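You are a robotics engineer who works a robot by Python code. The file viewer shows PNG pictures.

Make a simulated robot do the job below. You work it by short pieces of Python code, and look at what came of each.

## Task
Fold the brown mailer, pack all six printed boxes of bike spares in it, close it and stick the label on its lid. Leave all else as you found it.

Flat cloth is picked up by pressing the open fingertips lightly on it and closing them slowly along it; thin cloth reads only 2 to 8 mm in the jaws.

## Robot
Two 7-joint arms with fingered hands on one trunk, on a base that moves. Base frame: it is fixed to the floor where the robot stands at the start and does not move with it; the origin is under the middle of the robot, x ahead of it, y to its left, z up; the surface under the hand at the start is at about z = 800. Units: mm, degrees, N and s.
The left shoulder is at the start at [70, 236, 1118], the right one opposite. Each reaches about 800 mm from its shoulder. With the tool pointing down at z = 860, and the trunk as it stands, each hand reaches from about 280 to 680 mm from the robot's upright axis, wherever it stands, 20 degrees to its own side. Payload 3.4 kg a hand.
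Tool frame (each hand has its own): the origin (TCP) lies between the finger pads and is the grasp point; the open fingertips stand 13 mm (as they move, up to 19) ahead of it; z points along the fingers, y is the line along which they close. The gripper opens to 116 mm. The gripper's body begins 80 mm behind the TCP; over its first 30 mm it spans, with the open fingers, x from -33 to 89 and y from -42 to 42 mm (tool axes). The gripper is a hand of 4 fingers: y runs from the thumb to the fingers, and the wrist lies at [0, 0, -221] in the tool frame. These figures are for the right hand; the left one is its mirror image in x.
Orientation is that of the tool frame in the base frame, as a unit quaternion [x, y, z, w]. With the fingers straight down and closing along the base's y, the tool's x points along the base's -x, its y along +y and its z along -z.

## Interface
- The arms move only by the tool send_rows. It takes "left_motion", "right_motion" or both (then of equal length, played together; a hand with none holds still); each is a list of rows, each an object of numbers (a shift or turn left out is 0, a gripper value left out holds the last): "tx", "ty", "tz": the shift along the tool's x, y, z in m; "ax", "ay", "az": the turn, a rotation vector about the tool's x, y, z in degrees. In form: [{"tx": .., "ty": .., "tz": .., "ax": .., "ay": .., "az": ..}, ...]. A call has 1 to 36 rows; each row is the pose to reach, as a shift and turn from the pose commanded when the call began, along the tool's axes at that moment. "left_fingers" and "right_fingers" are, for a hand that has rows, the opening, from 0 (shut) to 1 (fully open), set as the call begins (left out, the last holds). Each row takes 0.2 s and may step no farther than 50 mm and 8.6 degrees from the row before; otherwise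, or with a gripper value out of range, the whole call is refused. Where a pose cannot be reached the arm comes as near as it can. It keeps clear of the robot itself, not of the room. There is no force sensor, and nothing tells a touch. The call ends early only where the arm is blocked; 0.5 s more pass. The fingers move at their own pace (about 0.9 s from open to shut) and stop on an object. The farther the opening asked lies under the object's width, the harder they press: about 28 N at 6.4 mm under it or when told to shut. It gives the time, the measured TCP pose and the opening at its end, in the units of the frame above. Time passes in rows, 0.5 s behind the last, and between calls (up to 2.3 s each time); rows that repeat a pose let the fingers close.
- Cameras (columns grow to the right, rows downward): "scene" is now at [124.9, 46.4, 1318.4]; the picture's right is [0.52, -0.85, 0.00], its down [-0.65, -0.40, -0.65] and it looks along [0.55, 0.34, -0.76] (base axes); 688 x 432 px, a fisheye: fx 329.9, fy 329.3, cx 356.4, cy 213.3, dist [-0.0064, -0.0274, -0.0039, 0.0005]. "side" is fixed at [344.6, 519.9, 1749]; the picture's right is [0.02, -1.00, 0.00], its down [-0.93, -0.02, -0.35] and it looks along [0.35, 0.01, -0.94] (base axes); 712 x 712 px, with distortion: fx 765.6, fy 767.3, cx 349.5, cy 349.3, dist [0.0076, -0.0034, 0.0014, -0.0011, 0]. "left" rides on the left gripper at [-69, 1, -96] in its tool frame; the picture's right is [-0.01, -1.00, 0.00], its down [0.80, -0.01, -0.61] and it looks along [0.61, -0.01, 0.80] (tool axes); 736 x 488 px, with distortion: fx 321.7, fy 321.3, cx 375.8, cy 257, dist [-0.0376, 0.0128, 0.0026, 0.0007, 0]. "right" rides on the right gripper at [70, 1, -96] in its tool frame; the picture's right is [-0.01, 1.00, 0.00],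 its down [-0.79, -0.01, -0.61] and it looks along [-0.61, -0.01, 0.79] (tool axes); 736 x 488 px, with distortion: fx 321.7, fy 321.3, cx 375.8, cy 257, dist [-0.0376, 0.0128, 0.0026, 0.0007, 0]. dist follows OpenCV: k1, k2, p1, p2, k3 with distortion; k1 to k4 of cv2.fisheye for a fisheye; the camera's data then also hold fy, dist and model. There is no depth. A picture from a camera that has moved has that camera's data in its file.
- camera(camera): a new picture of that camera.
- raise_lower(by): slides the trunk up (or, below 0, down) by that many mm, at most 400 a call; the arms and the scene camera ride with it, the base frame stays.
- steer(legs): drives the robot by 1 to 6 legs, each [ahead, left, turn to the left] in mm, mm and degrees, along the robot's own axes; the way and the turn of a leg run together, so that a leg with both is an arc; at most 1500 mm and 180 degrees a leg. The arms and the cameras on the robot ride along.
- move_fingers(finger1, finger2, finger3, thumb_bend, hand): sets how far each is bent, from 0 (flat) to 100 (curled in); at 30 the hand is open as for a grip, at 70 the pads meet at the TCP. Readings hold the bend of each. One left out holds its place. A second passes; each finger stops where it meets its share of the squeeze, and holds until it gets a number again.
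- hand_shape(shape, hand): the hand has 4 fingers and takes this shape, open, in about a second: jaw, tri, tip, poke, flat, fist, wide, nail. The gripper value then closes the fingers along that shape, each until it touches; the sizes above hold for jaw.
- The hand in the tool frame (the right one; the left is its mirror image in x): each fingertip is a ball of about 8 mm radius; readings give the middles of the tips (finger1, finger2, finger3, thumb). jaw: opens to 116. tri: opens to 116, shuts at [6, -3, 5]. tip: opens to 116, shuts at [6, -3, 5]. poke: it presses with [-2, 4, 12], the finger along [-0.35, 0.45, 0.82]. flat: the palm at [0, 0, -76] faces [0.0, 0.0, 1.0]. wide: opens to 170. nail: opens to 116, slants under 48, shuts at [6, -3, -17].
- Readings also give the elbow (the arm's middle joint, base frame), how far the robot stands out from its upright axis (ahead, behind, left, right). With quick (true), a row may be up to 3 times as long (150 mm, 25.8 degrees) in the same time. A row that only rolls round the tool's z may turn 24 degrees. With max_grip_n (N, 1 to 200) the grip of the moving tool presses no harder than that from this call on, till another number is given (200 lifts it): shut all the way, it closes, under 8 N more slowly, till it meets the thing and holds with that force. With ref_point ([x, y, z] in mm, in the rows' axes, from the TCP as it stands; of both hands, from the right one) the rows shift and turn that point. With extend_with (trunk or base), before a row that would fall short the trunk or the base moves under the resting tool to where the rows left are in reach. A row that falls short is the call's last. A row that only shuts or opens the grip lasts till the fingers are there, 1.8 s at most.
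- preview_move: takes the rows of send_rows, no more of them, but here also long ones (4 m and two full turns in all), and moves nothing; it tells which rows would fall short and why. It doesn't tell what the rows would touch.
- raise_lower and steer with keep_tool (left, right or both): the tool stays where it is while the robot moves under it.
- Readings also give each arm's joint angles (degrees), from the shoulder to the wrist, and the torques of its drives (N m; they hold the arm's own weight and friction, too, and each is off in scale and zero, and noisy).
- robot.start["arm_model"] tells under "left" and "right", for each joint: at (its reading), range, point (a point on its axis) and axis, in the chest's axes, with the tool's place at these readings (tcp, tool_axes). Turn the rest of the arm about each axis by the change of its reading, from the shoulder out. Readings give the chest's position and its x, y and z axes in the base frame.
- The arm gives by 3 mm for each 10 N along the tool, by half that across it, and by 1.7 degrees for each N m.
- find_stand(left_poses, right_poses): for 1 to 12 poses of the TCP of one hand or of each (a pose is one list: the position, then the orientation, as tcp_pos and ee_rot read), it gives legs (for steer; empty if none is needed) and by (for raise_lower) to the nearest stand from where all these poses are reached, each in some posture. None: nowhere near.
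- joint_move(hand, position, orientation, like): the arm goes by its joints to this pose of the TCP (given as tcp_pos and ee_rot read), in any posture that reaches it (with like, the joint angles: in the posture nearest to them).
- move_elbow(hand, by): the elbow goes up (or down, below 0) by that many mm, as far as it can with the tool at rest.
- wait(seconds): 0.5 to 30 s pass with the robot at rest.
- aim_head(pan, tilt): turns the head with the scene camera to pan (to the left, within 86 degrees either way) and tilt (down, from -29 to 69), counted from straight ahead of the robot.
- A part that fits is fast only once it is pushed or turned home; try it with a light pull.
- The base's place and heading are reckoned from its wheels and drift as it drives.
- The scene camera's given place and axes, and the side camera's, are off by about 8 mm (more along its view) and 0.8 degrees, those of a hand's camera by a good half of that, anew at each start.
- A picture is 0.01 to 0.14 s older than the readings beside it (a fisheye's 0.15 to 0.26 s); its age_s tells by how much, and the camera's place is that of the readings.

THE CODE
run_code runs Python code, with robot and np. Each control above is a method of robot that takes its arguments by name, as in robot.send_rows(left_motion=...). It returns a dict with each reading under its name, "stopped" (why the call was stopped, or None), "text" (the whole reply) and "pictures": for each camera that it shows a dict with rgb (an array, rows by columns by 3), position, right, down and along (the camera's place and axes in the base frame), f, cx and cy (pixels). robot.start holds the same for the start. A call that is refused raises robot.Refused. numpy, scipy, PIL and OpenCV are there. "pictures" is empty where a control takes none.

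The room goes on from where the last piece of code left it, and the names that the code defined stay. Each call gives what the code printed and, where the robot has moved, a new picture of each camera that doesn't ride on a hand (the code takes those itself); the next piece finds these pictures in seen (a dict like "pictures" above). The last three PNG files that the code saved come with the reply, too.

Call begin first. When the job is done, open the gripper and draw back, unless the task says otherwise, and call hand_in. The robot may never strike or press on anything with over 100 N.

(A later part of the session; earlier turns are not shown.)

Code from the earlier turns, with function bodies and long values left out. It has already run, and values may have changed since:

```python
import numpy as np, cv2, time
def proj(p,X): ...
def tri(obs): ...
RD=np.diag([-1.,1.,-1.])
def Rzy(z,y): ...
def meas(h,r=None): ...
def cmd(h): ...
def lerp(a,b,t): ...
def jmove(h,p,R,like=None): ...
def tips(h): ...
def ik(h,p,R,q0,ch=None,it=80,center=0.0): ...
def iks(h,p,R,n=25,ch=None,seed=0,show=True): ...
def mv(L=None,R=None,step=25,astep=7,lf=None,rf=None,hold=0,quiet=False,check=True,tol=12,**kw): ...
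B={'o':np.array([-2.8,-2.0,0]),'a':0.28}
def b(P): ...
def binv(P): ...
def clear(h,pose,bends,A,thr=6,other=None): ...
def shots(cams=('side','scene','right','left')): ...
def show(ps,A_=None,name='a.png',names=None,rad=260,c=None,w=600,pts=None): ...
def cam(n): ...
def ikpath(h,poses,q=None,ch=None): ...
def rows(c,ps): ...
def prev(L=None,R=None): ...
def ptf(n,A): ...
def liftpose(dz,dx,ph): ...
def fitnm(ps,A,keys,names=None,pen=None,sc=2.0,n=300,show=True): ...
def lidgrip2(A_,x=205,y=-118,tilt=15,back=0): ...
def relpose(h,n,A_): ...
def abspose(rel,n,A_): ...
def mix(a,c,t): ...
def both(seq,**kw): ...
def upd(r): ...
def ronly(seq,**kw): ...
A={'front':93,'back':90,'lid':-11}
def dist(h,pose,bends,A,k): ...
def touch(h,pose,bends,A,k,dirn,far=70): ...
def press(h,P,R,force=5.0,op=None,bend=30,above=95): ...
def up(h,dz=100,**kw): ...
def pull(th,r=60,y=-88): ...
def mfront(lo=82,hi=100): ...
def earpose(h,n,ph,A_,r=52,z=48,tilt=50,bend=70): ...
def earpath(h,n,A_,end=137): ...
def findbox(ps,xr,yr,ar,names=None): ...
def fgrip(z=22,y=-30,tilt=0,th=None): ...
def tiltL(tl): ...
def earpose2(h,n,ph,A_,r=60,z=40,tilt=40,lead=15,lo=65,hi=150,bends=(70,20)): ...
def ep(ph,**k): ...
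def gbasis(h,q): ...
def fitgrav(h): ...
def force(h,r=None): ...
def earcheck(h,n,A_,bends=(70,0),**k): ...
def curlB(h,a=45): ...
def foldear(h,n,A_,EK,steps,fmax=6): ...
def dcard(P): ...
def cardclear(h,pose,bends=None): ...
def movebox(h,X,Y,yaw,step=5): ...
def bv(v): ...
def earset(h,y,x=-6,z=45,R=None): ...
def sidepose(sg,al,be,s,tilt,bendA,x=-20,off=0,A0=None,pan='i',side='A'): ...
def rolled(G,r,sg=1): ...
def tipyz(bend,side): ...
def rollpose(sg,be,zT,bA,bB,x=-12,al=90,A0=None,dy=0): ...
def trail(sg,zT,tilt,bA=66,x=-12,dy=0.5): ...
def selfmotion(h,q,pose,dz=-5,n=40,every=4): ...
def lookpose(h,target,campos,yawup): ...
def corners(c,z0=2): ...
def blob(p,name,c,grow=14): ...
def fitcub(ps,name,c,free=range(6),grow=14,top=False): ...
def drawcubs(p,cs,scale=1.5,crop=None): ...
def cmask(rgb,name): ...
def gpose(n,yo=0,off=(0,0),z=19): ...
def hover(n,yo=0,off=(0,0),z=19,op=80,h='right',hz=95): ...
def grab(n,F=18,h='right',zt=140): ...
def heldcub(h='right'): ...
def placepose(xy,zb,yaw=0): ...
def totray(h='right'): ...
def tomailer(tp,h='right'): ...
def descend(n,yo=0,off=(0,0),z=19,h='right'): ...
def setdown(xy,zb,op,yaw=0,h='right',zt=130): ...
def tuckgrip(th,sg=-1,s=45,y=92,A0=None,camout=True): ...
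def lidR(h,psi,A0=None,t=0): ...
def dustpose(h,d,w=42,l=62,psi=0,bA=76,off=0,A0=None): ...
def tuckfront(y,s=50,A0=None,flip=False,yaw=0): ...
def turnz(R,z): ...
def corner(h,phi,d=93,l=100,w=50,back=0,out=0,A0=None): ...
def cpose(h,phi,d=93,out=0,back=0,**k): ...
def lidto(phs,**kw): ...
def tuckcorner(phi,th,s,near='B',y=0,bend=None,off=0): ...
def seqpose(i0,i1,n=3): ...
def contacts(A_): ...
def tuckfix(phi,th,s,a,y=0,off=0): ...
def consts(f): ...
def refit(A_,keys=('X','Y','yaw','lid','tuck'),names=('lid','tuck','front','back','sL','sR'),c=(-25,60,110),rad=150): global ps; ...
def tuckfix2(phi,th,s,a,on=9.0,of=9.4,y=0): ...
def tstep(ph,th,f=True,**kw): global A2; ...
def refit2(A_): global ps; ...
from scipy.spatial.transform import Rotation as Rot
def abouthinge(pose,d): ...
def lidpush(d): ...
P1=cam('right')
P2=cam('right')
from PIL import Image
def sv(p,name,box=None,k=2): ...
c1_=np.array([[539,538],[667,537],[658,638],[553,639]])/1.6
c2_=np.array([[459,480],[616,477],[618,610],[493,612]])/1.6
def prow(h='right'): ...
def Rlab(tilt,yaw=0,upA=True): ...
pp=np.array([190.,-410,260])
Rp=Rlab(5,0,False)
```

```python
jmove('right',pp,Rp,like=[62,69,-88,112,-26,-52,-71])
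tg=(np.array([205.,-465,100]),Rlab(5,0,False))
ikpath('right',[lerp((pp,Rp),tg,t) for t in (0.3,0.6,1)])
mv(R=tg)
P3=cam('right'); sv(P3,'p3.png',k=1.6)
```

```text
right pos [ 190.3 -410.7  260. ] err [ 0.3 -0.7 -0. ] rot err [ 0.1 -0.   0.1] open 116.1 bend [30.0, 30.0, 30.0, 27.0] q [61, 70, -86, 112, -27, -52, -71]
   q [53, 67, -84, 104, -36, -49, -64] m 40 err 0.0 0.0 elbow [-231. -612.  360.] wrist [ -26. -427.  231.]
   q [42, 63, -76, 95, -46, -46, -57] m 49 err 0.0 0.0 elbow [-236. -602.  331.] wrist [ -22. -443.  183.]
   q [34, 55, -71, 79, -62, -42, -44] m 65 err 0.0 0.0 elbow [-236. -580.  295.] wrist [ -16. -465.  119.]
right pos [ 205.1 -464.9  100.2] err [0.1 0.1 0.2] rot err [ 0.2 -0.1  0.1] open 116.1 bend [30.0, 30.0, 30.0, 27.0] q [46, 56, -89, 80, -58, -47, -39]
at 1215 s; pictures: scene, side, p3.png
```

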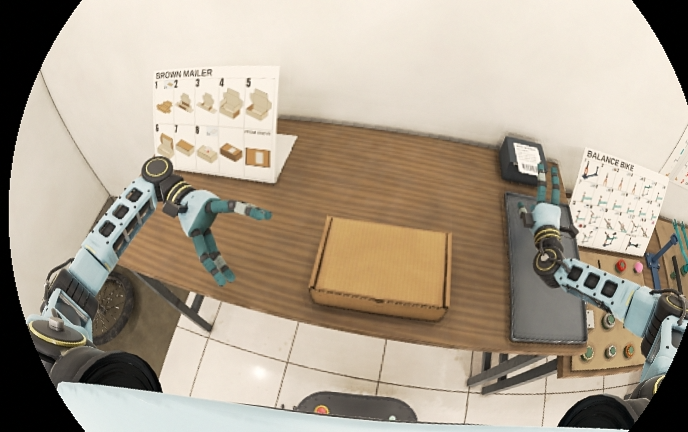

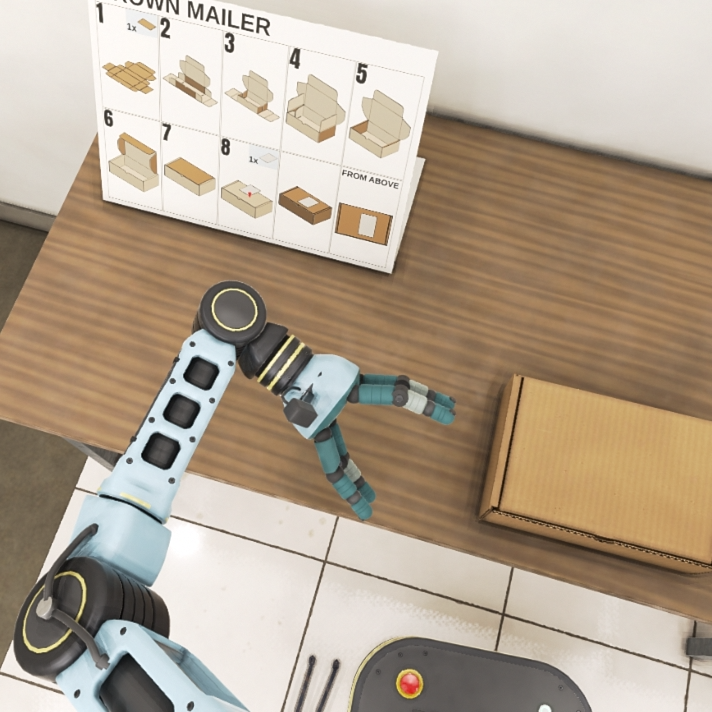

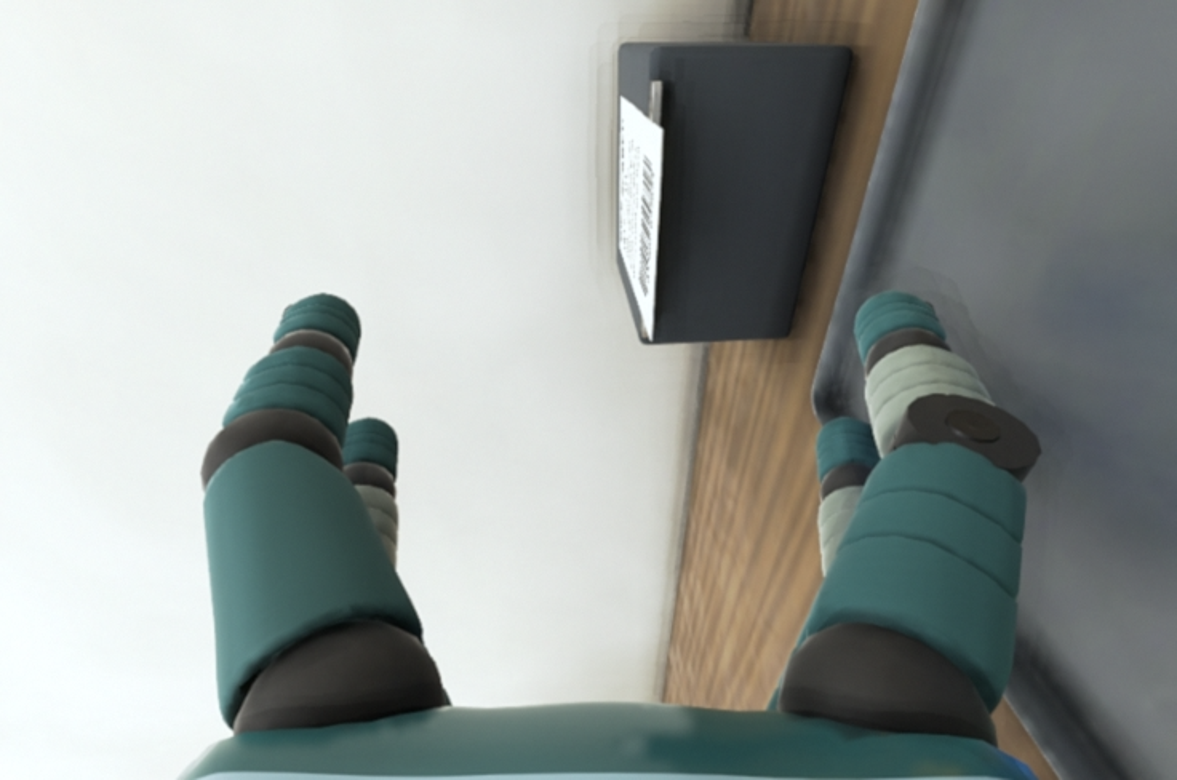

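```python
mv(R=(np.array([240.,-440,125]),Rlab(5,0,False)),rf=0.3)
P4=cam('right'); sv(P4,'p4.png',k=1.6)
mv(R=(np.array([245.,-495,72]),Rlab(5,0,False)))
P5=cam('right'); sv(P5,'p5.png',k=1.6)
```

```text
right pos [ 239.  -439.9  125.1] err [-1.   0.1  0.1] rot err [ 0.2  0.  -0. ] open 64.2 bend [47.0, 48.0, 47.0, 48.0] q [50, 52, -86, 77, -52, -44, -45]
right pos [ 246.9 -495.9   73.8] err [ 1.9 -0.9  1.8] rot err [ 0.2 -0.1  0. ] open 35.3 bend [58.0, 58.0, 58.0, 58.0] q [46, 47, -88, 57, -69, -41, -23]
at 1218 s; pictures: scene, side, p4.png, p5.png
```

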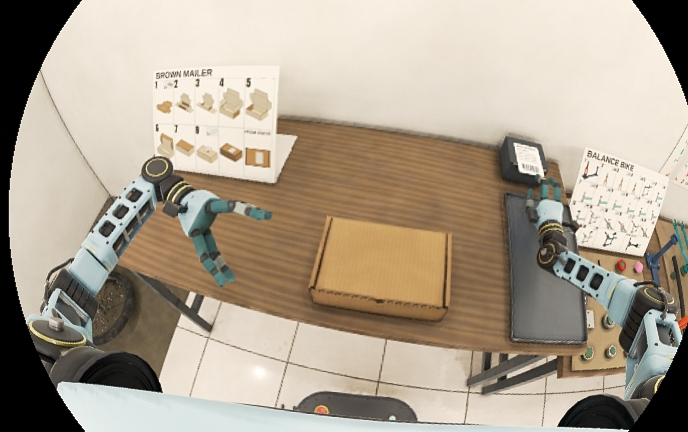

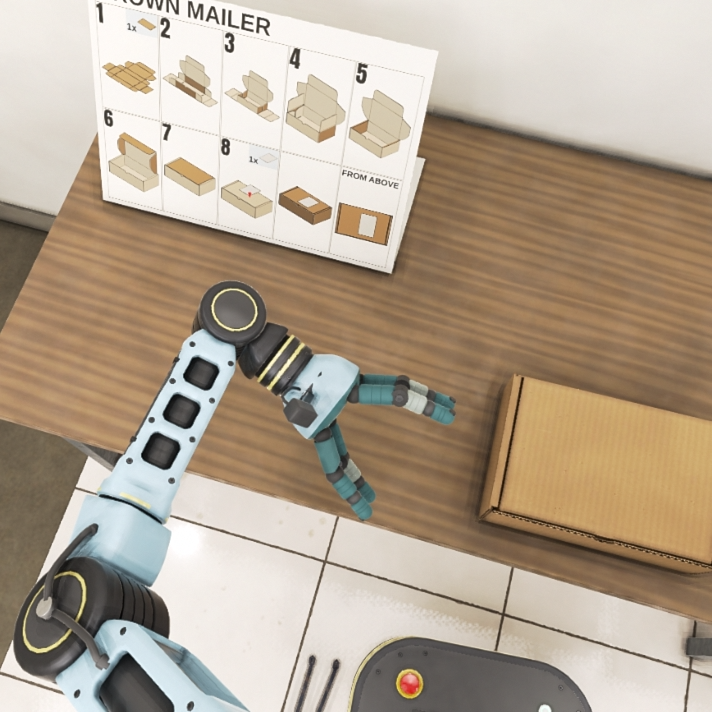

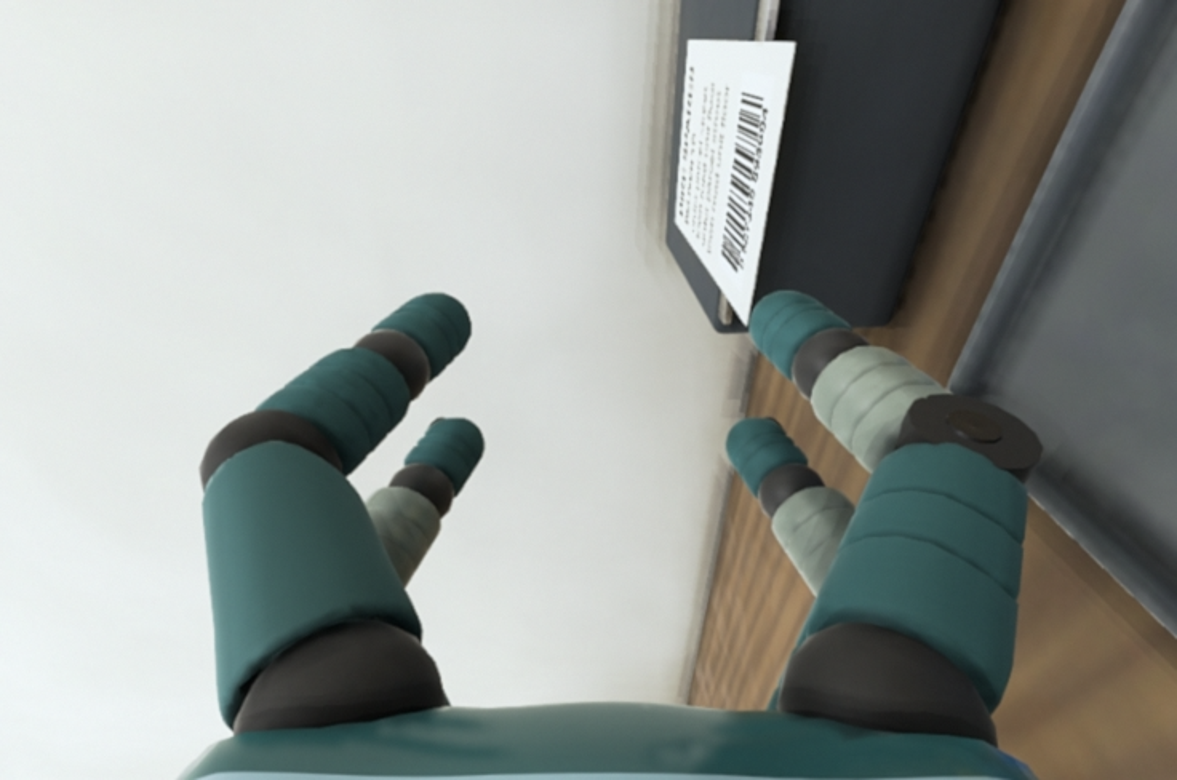

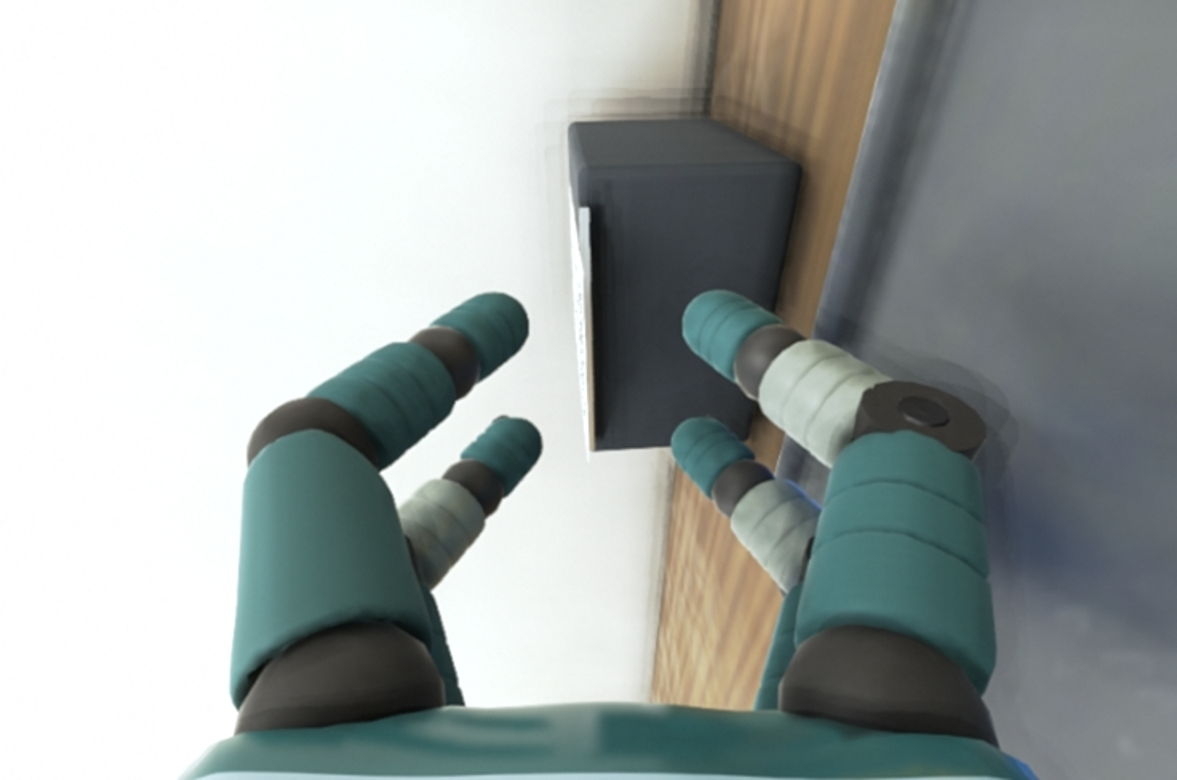

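```python
def T_(*obs): 
    X,e=tri([(p,np.array(u)/1.6) for p,u in obs]); print(X,e); return X
LNR=T_((P1,(539,538)),(P2,(459,480)),(P3,(663,128)),(P4,(795,42)))
LNL=T_((P1,(667,537)),(P2,(616,477)),(P3,(653,340)),(P4,(747,325)))
LFL=T_((P1,(658,638)),(P2,(618,610)),(P3,(619,250)),(P4,(675,222)))
LFR=T_((P1,(553,639)),(P2,(493,612)),(P3,(621,96)),(P4,(688,40)))
print('bar'); T_((P1,(524,565)),(P2,(446,517)),(P3,(656,82)),(P5,(585,208)))
T_((P1,(683,564)),(P2,(640,514)),(P4,(727,322)))
print('front'); T_((P2,(465,436)),(P3,(852,50)),(P5,(803,167)))
T_((P2,(646,433)),(P3,(789,336)),(P4,(890,325)))
print(np.linalg.norm(LNR-LNL),np.linalg.norm(LFL-LNL),np.linalg.norm(LFR-LNR),np.linalg.norm(LFR-LFL))
sv(P5,'p5.png',box=(330,60,420,300),k=5)
```

```text
[ 283.72 -510.82   76.29] [1.3, 0.4, 0.9, 0.7]
[ 283.84 -434.89   75.06] [1.5, 1.1, 0.4, 1.2]
[ 396.8  -432.12   75.94] [1.0, 0.7, 1.2, 1.5]
[ 397.9  -508.99   76.38] [1.0, 0.9, 0.4, 0.2]
bar
[ 311.62 -521.99   74.44] [0.7, 1.1, 0.3, 0.5]
[ 312.52 -421.72   72.6 ] [1.1, 0.9, 0.3]
front
[ 318.71 -530.55    2.43] [1.3, 0.7, 0.7]
[ 317.71 -414.44    0.67] [0.5, 0.1, 0.5]
75.94247036109253 112.997122397278 114.1920986637357 76.87479312485058
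at 1218 s; pictures: p5.png
```

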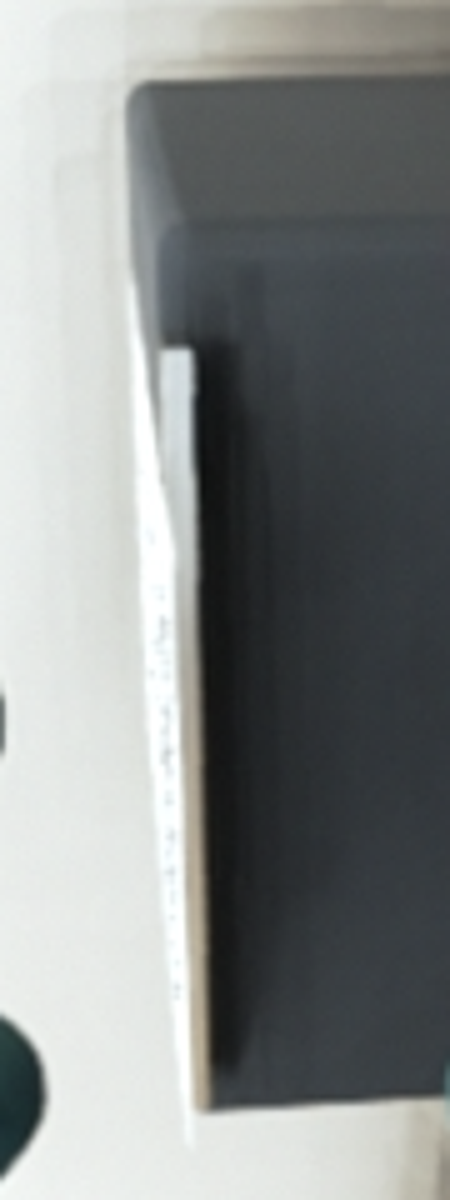

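```python
Rg=Rlab(2,0.8,False)
mv(R=(np.array([250.,-473,77]),Rg),rf=0.2,hold=3)
mv(R=(np.array([290.,-472.6,76.5]),Rg),step=8,hold=2)
print(tips('right'))
P6=cam('right'); 
LAB=np.array([LNR,LNL,LFL,LFR])
def drawlab(p,L,name,k=1.6,box=None):
    import cv2
    im=np.ascontiguousarray(np.asarray(p['rgb'],np.uint8)); im=cv2.resize(im,None,fx=k,fy=k,interpolation=cv2.INTER_CUBIC)
    for i in range(4):
        X=np.array([L[i]*(1-t)+L[(i+1)%4]*t for t in np.linspace(0,1,12)])
        for u in np.atleast_2d(proj(p,X)): cv2.circle(im,(int(u[0]*k+k/2),int(u[1]*k+k/2)),1,(255,0,0),-1)
    if box: im=im[int(box[1]*k):int(box[3]*k),int(box[0]*k):int(box[2]*k)]
    Image.fromarray(im).save(name)
drawlab(P6,LAB,'p6.png')
```

```text
right pos [ 251.2 -471.9   77.1] err [1.2 1.1 0.1] rot err [0.  0.1 0. ] open 23.8 bend [63.0, 62.0, 63.0, 62.0] q [46, 44, -88, 56, -70, -43, -23]
right pos [ 289.9 -473.1   75.7] err [-0.1 -0.5 -0.8] rot err [0.  0.1 0. ] open 23.8 bend [62.0, 62.0, 62.0, 62.0] q [50, 32, -90, 35, -78, -39, -10]
[[ 293.45 -492.48   56.36]
 [ 292.64 -453.29   55.58]
 [ 294.01 -454.38   94.45]
 [ 295.81 -491.26   96.  ]]
at 1221 s; pictures: scene, side, p6.png
```

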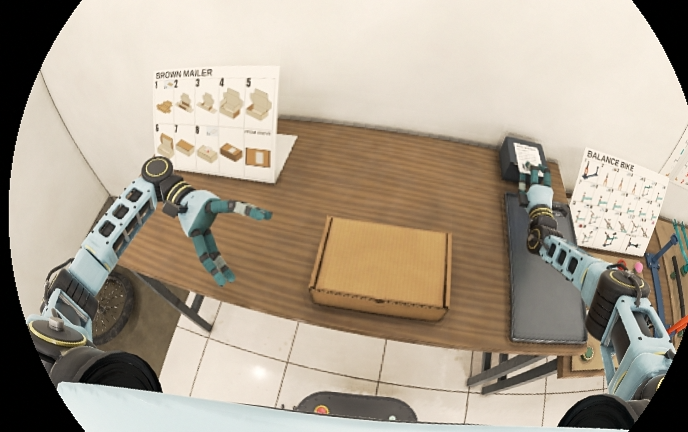

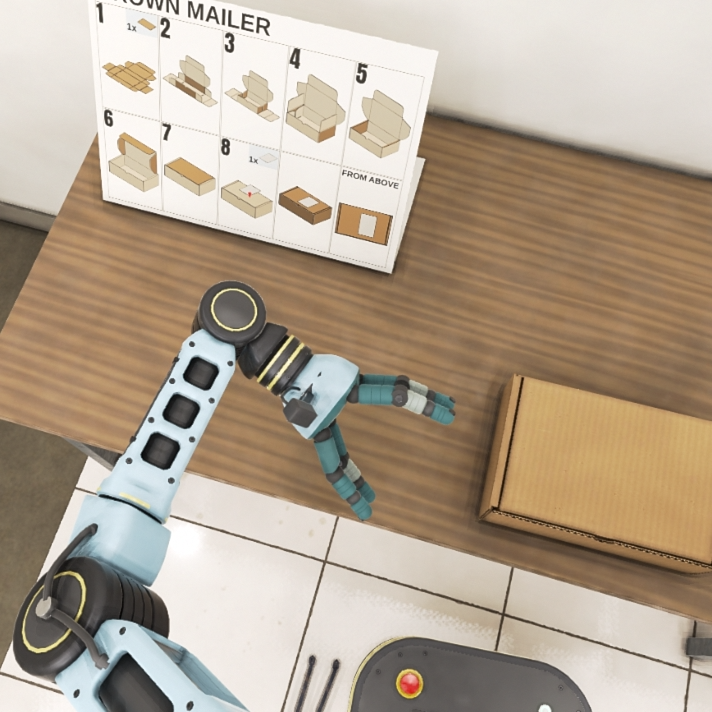

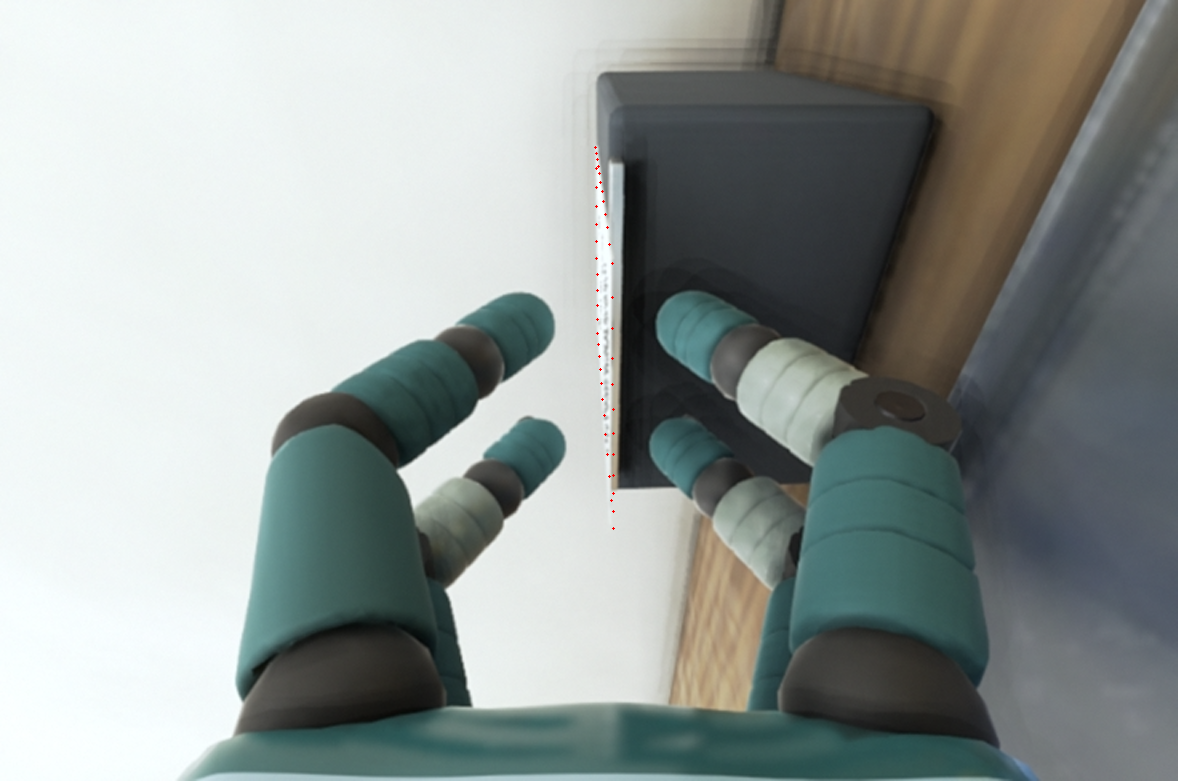

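```python
mv(R=(np.array([293.,-472.6,76.5]),Rg),step=8,hold=1)
mv(R=(np.array([293.,-472.6,76.5]),Rg),rf=0,hold=8,max_grip_n=8)
print(tips('right'),force('right'))
P7=cam('right'); drawlab(P7,LAB,'p6.png')
```

```text
right pos [ 293.4 -472.    75.9] err [ 0.4  0.6 -0.6] rot err [0.  0.1 0. ] open 23.8 bend [62.0, 62.0, 62.0, 62.0] q [50, 32, -91, 33, -79, -39, -9]
right pos [ 293.3 -472.1   76.3] err [ 0.3  0.5 -0.2] rot err [-0.2  0.2 -0. ] open 0.0 bend [70.0, 71.0, 71.0, 70.0] q [50, 32, -91, 33, -79, -39, -9]
[[ 297.84 -490.54   69.89]
 [ 297.32 -452.14   70.08]
 [ 296.89 -453.51   82.11]
 [ 297.63 -489.91   80.3 ]] [ 1.5  0.1 -1.3]
at 1225 s; pictures: scene, side, p6.png
```

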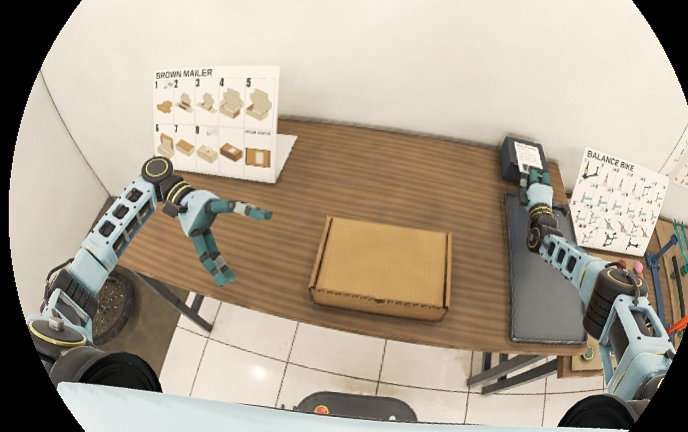

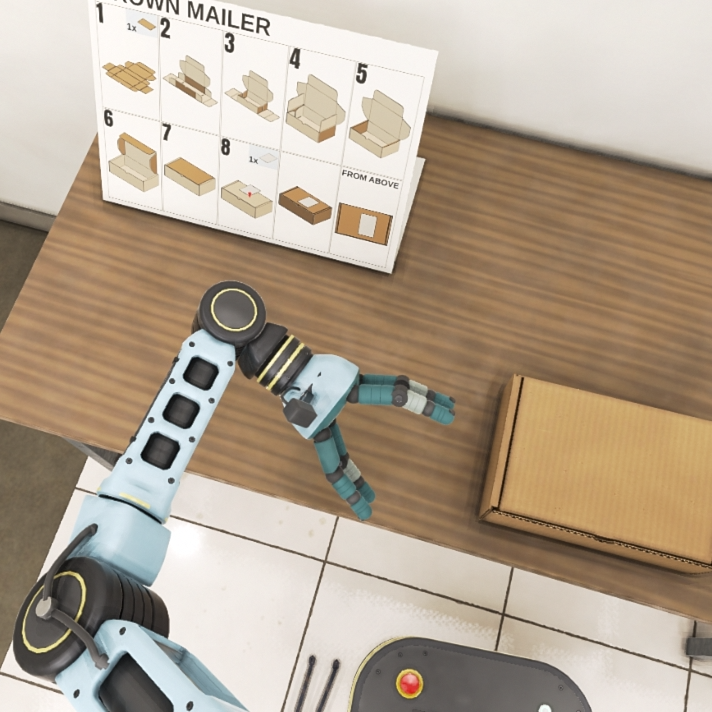

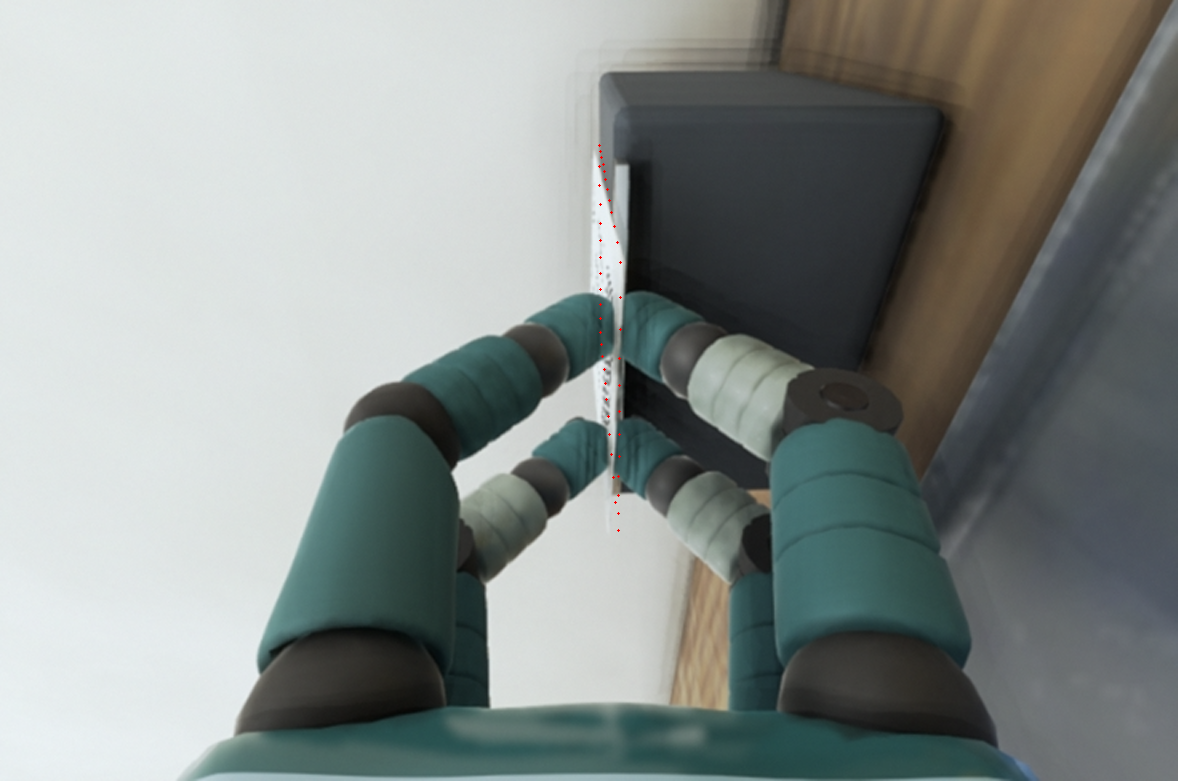

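```python
mv(R=(np.array([288.,-472.6,88]),Rg),step=3); print(force('right'))
P8=cam('right'); drawlab(P8,LAB+[-5,0,11.5],'p6.png')
ps=shots(); sv(ps[1],'s.png',box=(480,110,600,230),k=6)
```

```text
right pos [ 288.2 -471.7   88.2] err [0.2 0.9 0.2] rot err [-0.1  0.2  0. ] open 0.0 bend [70.0, 71.0, 71.0, 70.0] q [50, 37, -88, 43, -75, -38, -16]
[ 0.3 -0.2  0.2]
at 1227 s; pictures: scene, side, p6.png, s.png
```

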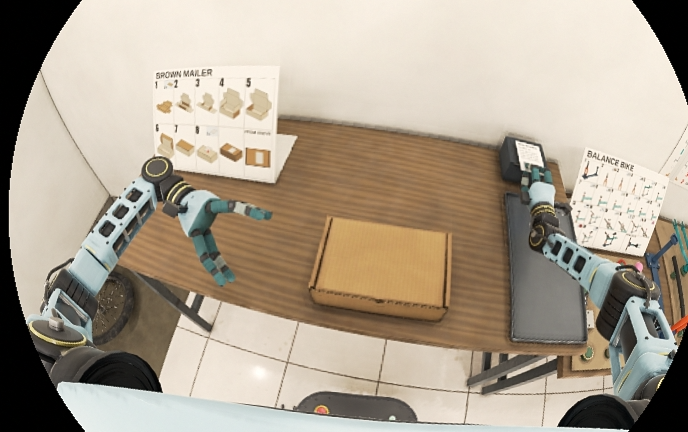

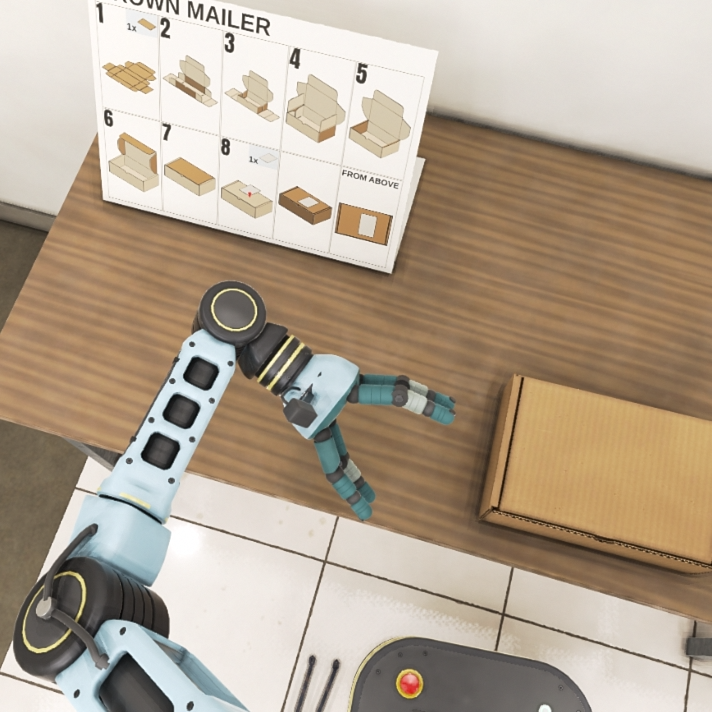

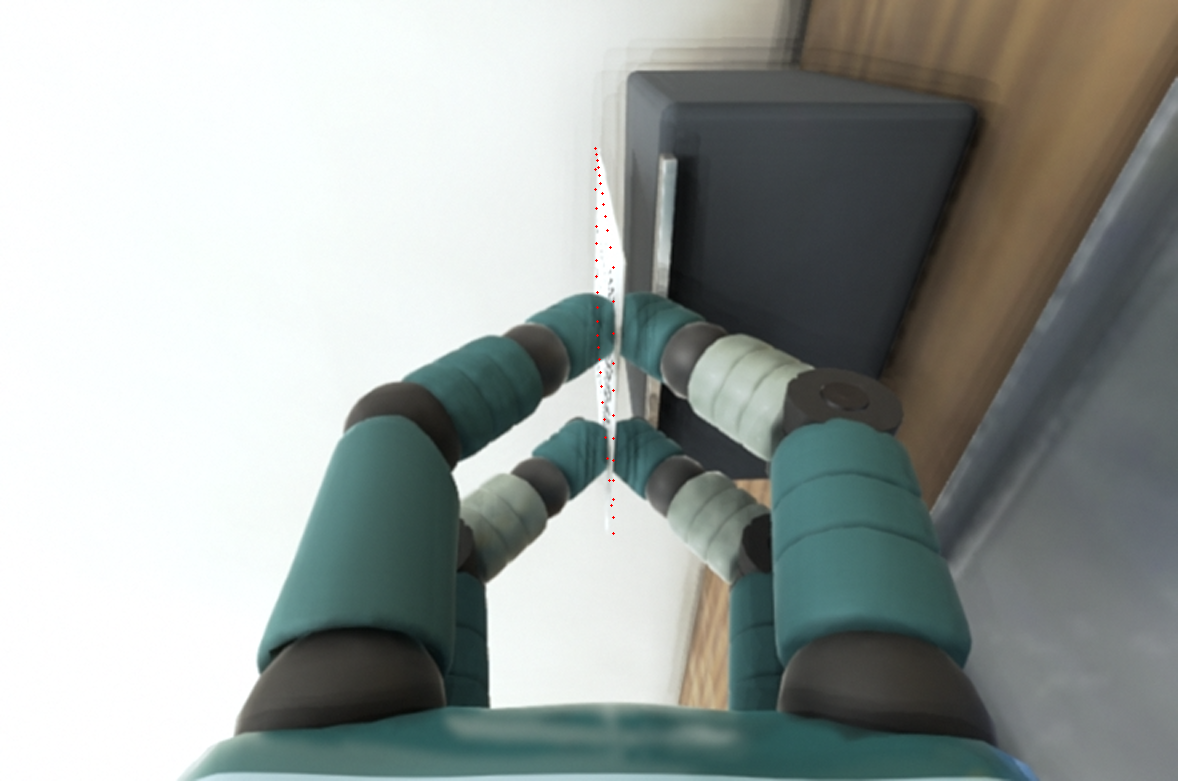

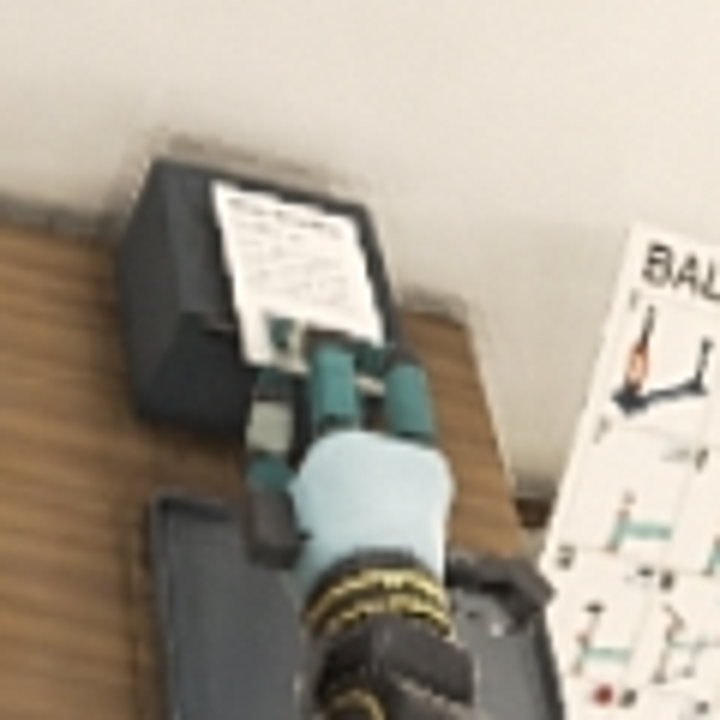

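```python
pm,Rm=meas('right')
LT=(LAB+[-5,0,11.5]-pm)@Rm; print(LT)
mv(R=[(np.array([270.,-470,130]),Rg),(np.array([170.,-400,190]),Rlab(10,2,False))],step=15)
ps=shots(); sv(ps[0],'s.png',box=(210,140,410,260),k=6)
pm,Rm=meas('right'); drawlab(ps[2],pm+LT@Rm.T,'p6.png')
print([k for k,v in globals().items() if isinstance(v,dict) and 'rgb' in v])
```

```text
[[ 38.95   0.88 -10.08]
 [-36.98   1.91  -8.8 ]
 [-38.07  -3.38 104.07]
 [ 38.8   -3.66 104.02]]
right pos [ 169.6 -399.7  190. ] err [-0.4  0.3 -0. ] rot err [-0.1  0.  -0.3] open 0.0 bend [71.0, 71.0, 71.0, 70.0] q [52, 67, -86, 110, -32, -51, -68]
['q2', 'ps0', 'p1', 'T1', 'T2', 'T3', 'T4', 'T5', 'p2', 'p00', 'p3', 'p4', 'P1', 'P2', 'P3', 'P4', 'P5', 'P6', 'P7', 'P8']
at 1230 s; pictures: scene, side, s.png, p6.png
```

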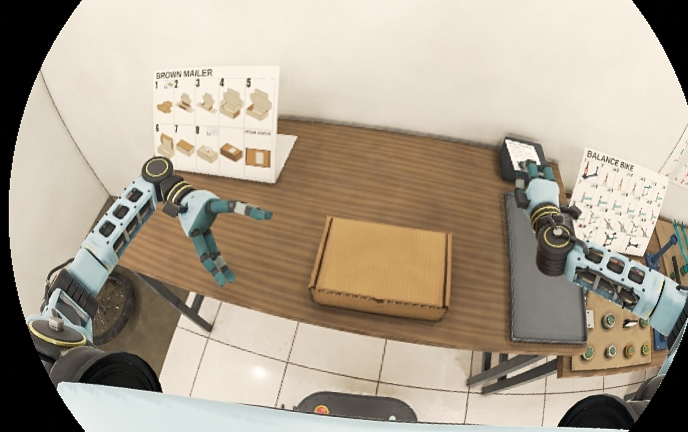

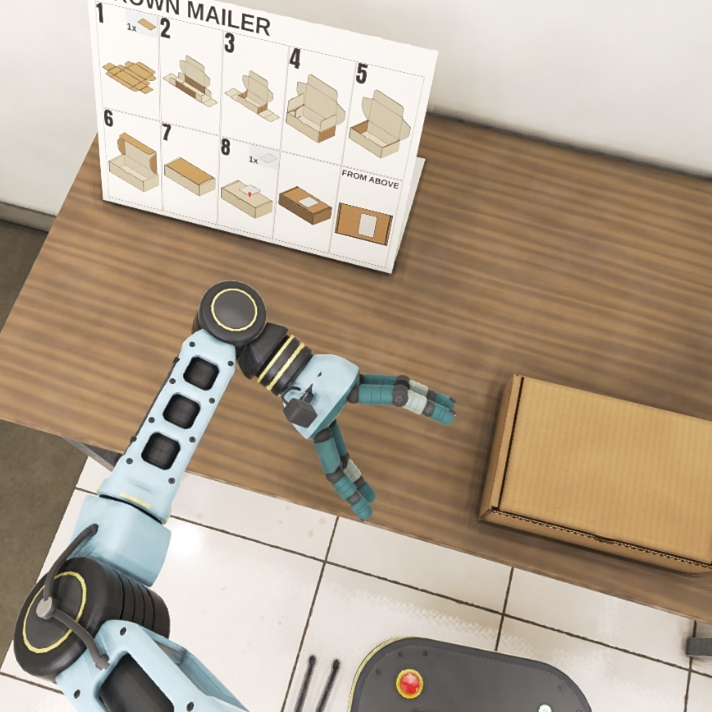

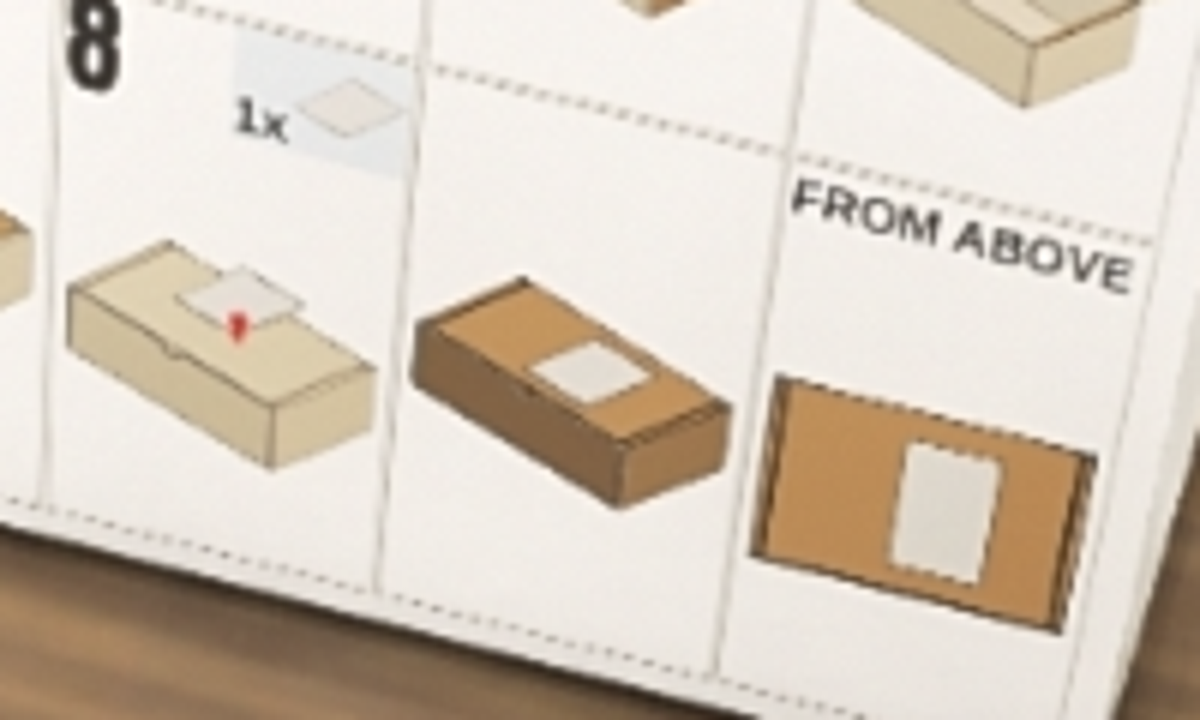

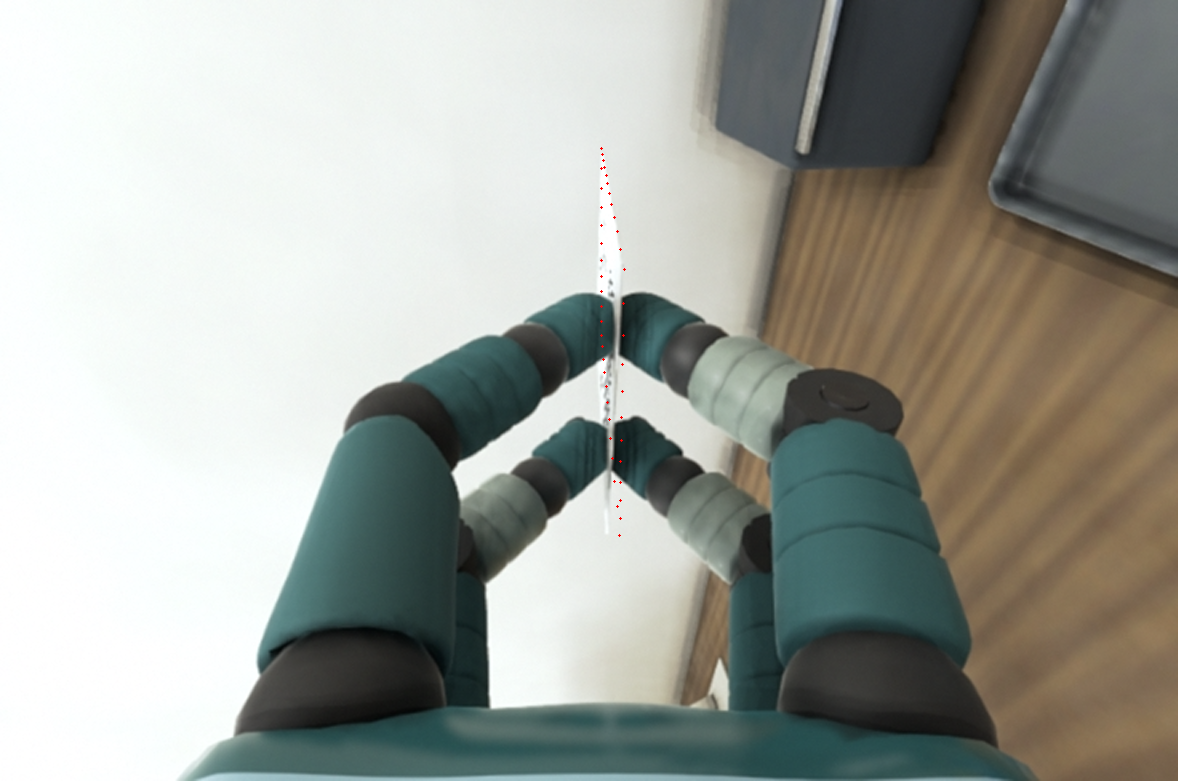

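```python
def Rlb(t): return Rlab(t,B['a'],False)
def layR(t,ztip,x=-43,y=-19):
    R=Rlb(t); return (b([x,y,ztip])-R@[0,0,5],R)
for t in (25,30,35,40,45):
    for z in (94,98,102,106,110):
        c=clear('right',layR(t,z),(70,70),A,thr=4)
        print(t,z,c)
RL=Rzy(np.array([0,0,-1.]),bv([-1,0,0]))
pinL=(b([45,-19,110]),RL)
print('left'); _=iks('left',*pinL,n=14)
pl,Rl=cmd('left')
ikpath('left',[lerp((pl+[0,0,30],Rl),(b([45,60,200]),RL),t) for t in np.linspace(0,1,7)]+[pinL])
print('right')
p,R=cmd('right')
ikpath('right',[lerp((p,R),layR(40,190),t) for t in np.linspace(0,1,7)]+[layR(40,100)])
```

```text
25 94 ['front:d1 -8', 'lid:d0 -6', 'tuck:d0 -6']
25 98 ['front:d0 -5', 'lid:d0 -3', 'tuck:d0 -3']
25 102 ['front:d0 -1', 'lid:d0 1', 'tuck:d0 1']
25 106 ['front:d0 3']
25 110 []
30 94 ['front:d0 -5', 'lid:d0 -3', 'tuck:d0 -3']
30 98 ['front:d0 -1', 'lid:d0 1', 'tuck:d0 1']
30 102 ['front:d1 3']
30 106 []
30 110 []
35 94 ['front:d0 -2', 'lid:d0 -0', 'tuck:d0 -0']
35 98 ['front:d0 2', 'lid:d0 4', 'tuck:d0 4']
35 102 []
35 106 []
35 110 []
40 94 ['front:d0 2', 'lid:t0 1', 'tuck:d0 3']
40 98 []
40 102 []
40 106 []
40 110 []
45 94 ['lid:t0 2']
45 98 []
45 102 []
45 106 []
45 110 []
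left
  q [77, 5, -93, 73, 79, -82, -114] margin 28 elbow [-150.  109.  378.] wrist [  10. -146.  331.]
  q [81, 5, -98, 73, -96, 79, 67] margin 28 elbow [-147.  108.  393.] wrist [  10. -146.  331.]
   q [23, 56, -29, 85, 133, -101, -41] m 14 err 0.0 0.0 elbow [-354.  311.  298.] wrist [-51. 310. 261.]
   q [44, 50, -49, 80, 128, -105, -56] m 10 err 0.0 0.0 elbow [-292.  296.  317.] wrist [  8. 252. 290.]
   q [63, 44, -69, 77, 125, -104, -72] m 11 err 0.0 0.0 elbow [-240.  276.  352.] wrist [ 49. 183. 326.]
   q [75, 37, -82, 76, 120, -102, -86] m 13 err 0.0 0.0 elbow [-204.  250.  385.] wrist [ 66. 110. 363.]
   q [83, 30, -89, 79, 112, -97, -98] m 18 err 0.0 0.0 elbow [-181.  223.  412.] wrist [ 62.  40. 394.]
   q [88, 25, -92, 84, 103, -92, -107] m 23 err 0.0 0.0 elbow [-168.  202.  432.] wrist [ 40. -21. 414.]
   q [91, 22, -95, 90, 91, -86, -115] m 29 err 0.0 0.0 elbow [-161.  187.  444.] wrist [  6. -67. 421.]
   q [79, 5, -96, 73, 82, -80, -113] m 28 err 0.0 0.0 elbow [-148.  109.  386.] wrist [  10. -146.  331.]
right
   q [49, 67, -82, 109, -32, -50, -69] m 35 err 0.0 0.0 elbow [-236. -612.  355.] wrist [ -48. -408.  229.]
   q [43, 66, -76, 120, -23, -58, -81] m 24 err 0.0 0.0 elbow [-241. -611.  343.] wrist [ -86. -367.  248.]
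   q [39, 62, -73, 128, -17, -68, -89] m 16 err 0.0 0.0 elbow [-239. -601.  326.] wrist [-122. -326.  267.]
   q [36, 55, -71, 134, -14, -79, -96] m 10 err 0.0 0.0 elbow [-231. -580.  300.] wrist [-156. -284.  285.]
   q [33, 45, -71, 137, -13, -91, -102] m 7 err 0.0 0.0 elbow [-223. -544.  266.] wrist [-189. -243.  303.]
   q [28, 32, -69, 138, -17, -102, -109] m 6 err 0.0 0.0 elbow [-230. -492.  226.] wrist [-221. -202.  320.]
   q [14, 15, -66, 136, -29, -107, -123] m 8 err 0.0 0.0 elbow [-283. -420.  180.] wrist [-251. -160.  336.]
   q [2, 18, -63, 125, -36, -89, -117] m 19 err 0.0 0.0 elbow [-337. -443.  172.] wrist [-251. -160.  246.]
at 1230 s; pictures: none, as the robot has not moved
```

```python
pl,Rl=cmd('left')
wl=(b([55,70,170]),RL)
lpath=[(pl+[0,0,30],Rl)]+[lerp((pl+[0,0,30],Rl),wl,t) for t in np.linspace(0,1,7)[1:]]
print([cardclear('left',x,(30,30))[0] for x in lpath],[clear('left',x,(30,30),A,thr=20) for x in lpath])
mv(L=lpath,lf=0.25)
p,R=cmd('right')
rpath=[(b([60,-160,175]),Rlb(22)),layR(36,160,x=-20)]
ikpath('right',[lerp((p,R),rpath[0],0.5),rpath[0],lerp(rpath[0],rpath[1],0.5),rpath[1]])
prev(R=rpath)
```

```text
[230, 179, 147, 150, 190, 226, 244] [[], [], [], [], [], [], []]
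left pos [ 14.9 -56.1 170.6] err [-0.5  0.6  0.6] rot err [-0. -0.  0.] open 27.6 bend [60.0, 60.0, 60.0, 61.0] q [76, 22, -80, 88, 77, -94, -118]
   q [47, 66, -84, 124, -24, -63, -79] m 20 err 0.0 0.0 elbow [-237. -611.  346.] wrist [-111. -353.  244.]
   q [36, 58, -78, 134, -22, -77, -89] m 10 err 0.0 0.0 elbow [-239. -591.  307.] wrist [-172. -297.  258.]
   q [28, 41, -73, 135, -21, -90, -101] m 9 err 0.0 0.0 elbow [-235. -530.  245.] wrist [-206. -229.  276.]
   q [17, 20, -69, 130, -29, -99, -115] m 14 err 0.0 0.0 elbow [-271. -444.  188.] wrist [-238. -160.  293.]
ok
at 1237 s; pictures: scene, side
```

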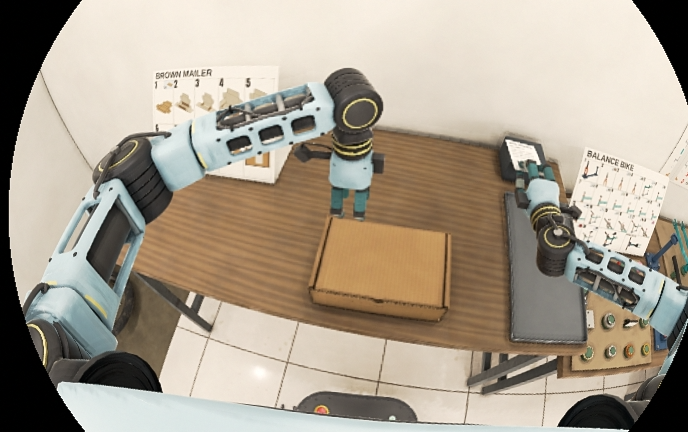

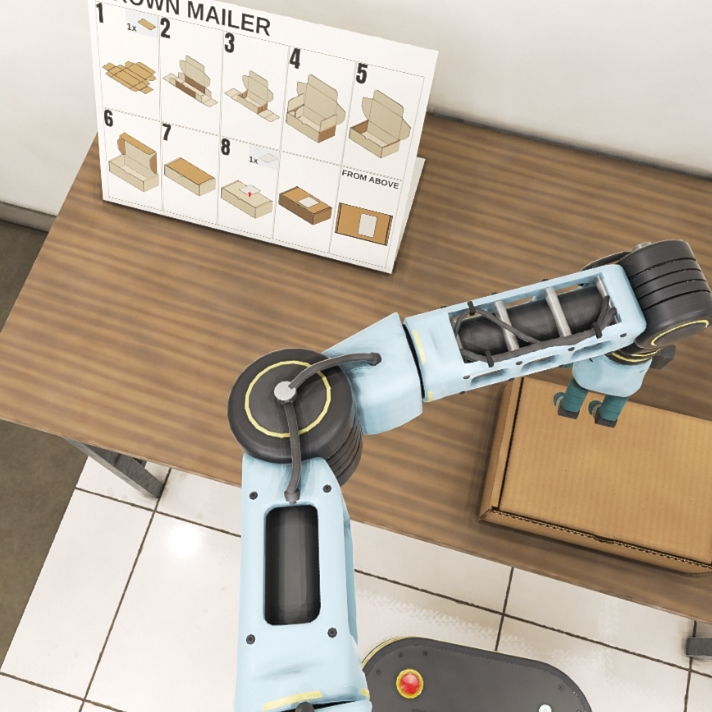

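```python
mv(R=rpath,step=15,astep=5)
def labshow(L=None,c=(10,-19,100),rad=110):
    global ps
    ps=shots()
    if L is None:
        pm,Rm=meas('right'); L=pm+LT@Rm.T
    print([binv(x) for x in L])
    pts=np.array([L[i]*(1-t)+L[(i+1)%4]*t for i in range(4) for t in np.linspace(0,1,10)])
    show(ps,A,names=['lid'],rad=rad,c=b(list(c)),w=700,pts=pts)
labshow(rad=150)
```

```text
right pos [ -58.2 -149.9  162.5] err [ 0.5 -0.1 -0.4] rot err [ 0.1  0.  -0.3] open 0.0 bend [71.0, 71.0, 71.0, 70.0] q [46, 25, -90, 130, -8, -107, -90]
[array([-32.35, -58.03, 167.68]), array([-31.58,  17.89, 166.17]), array([ 62.8 ,  18.63, 104.04]), array([ 62.59, -58.25, 104.23])]
at 1243 s; pictures: scene, side, a.png
```

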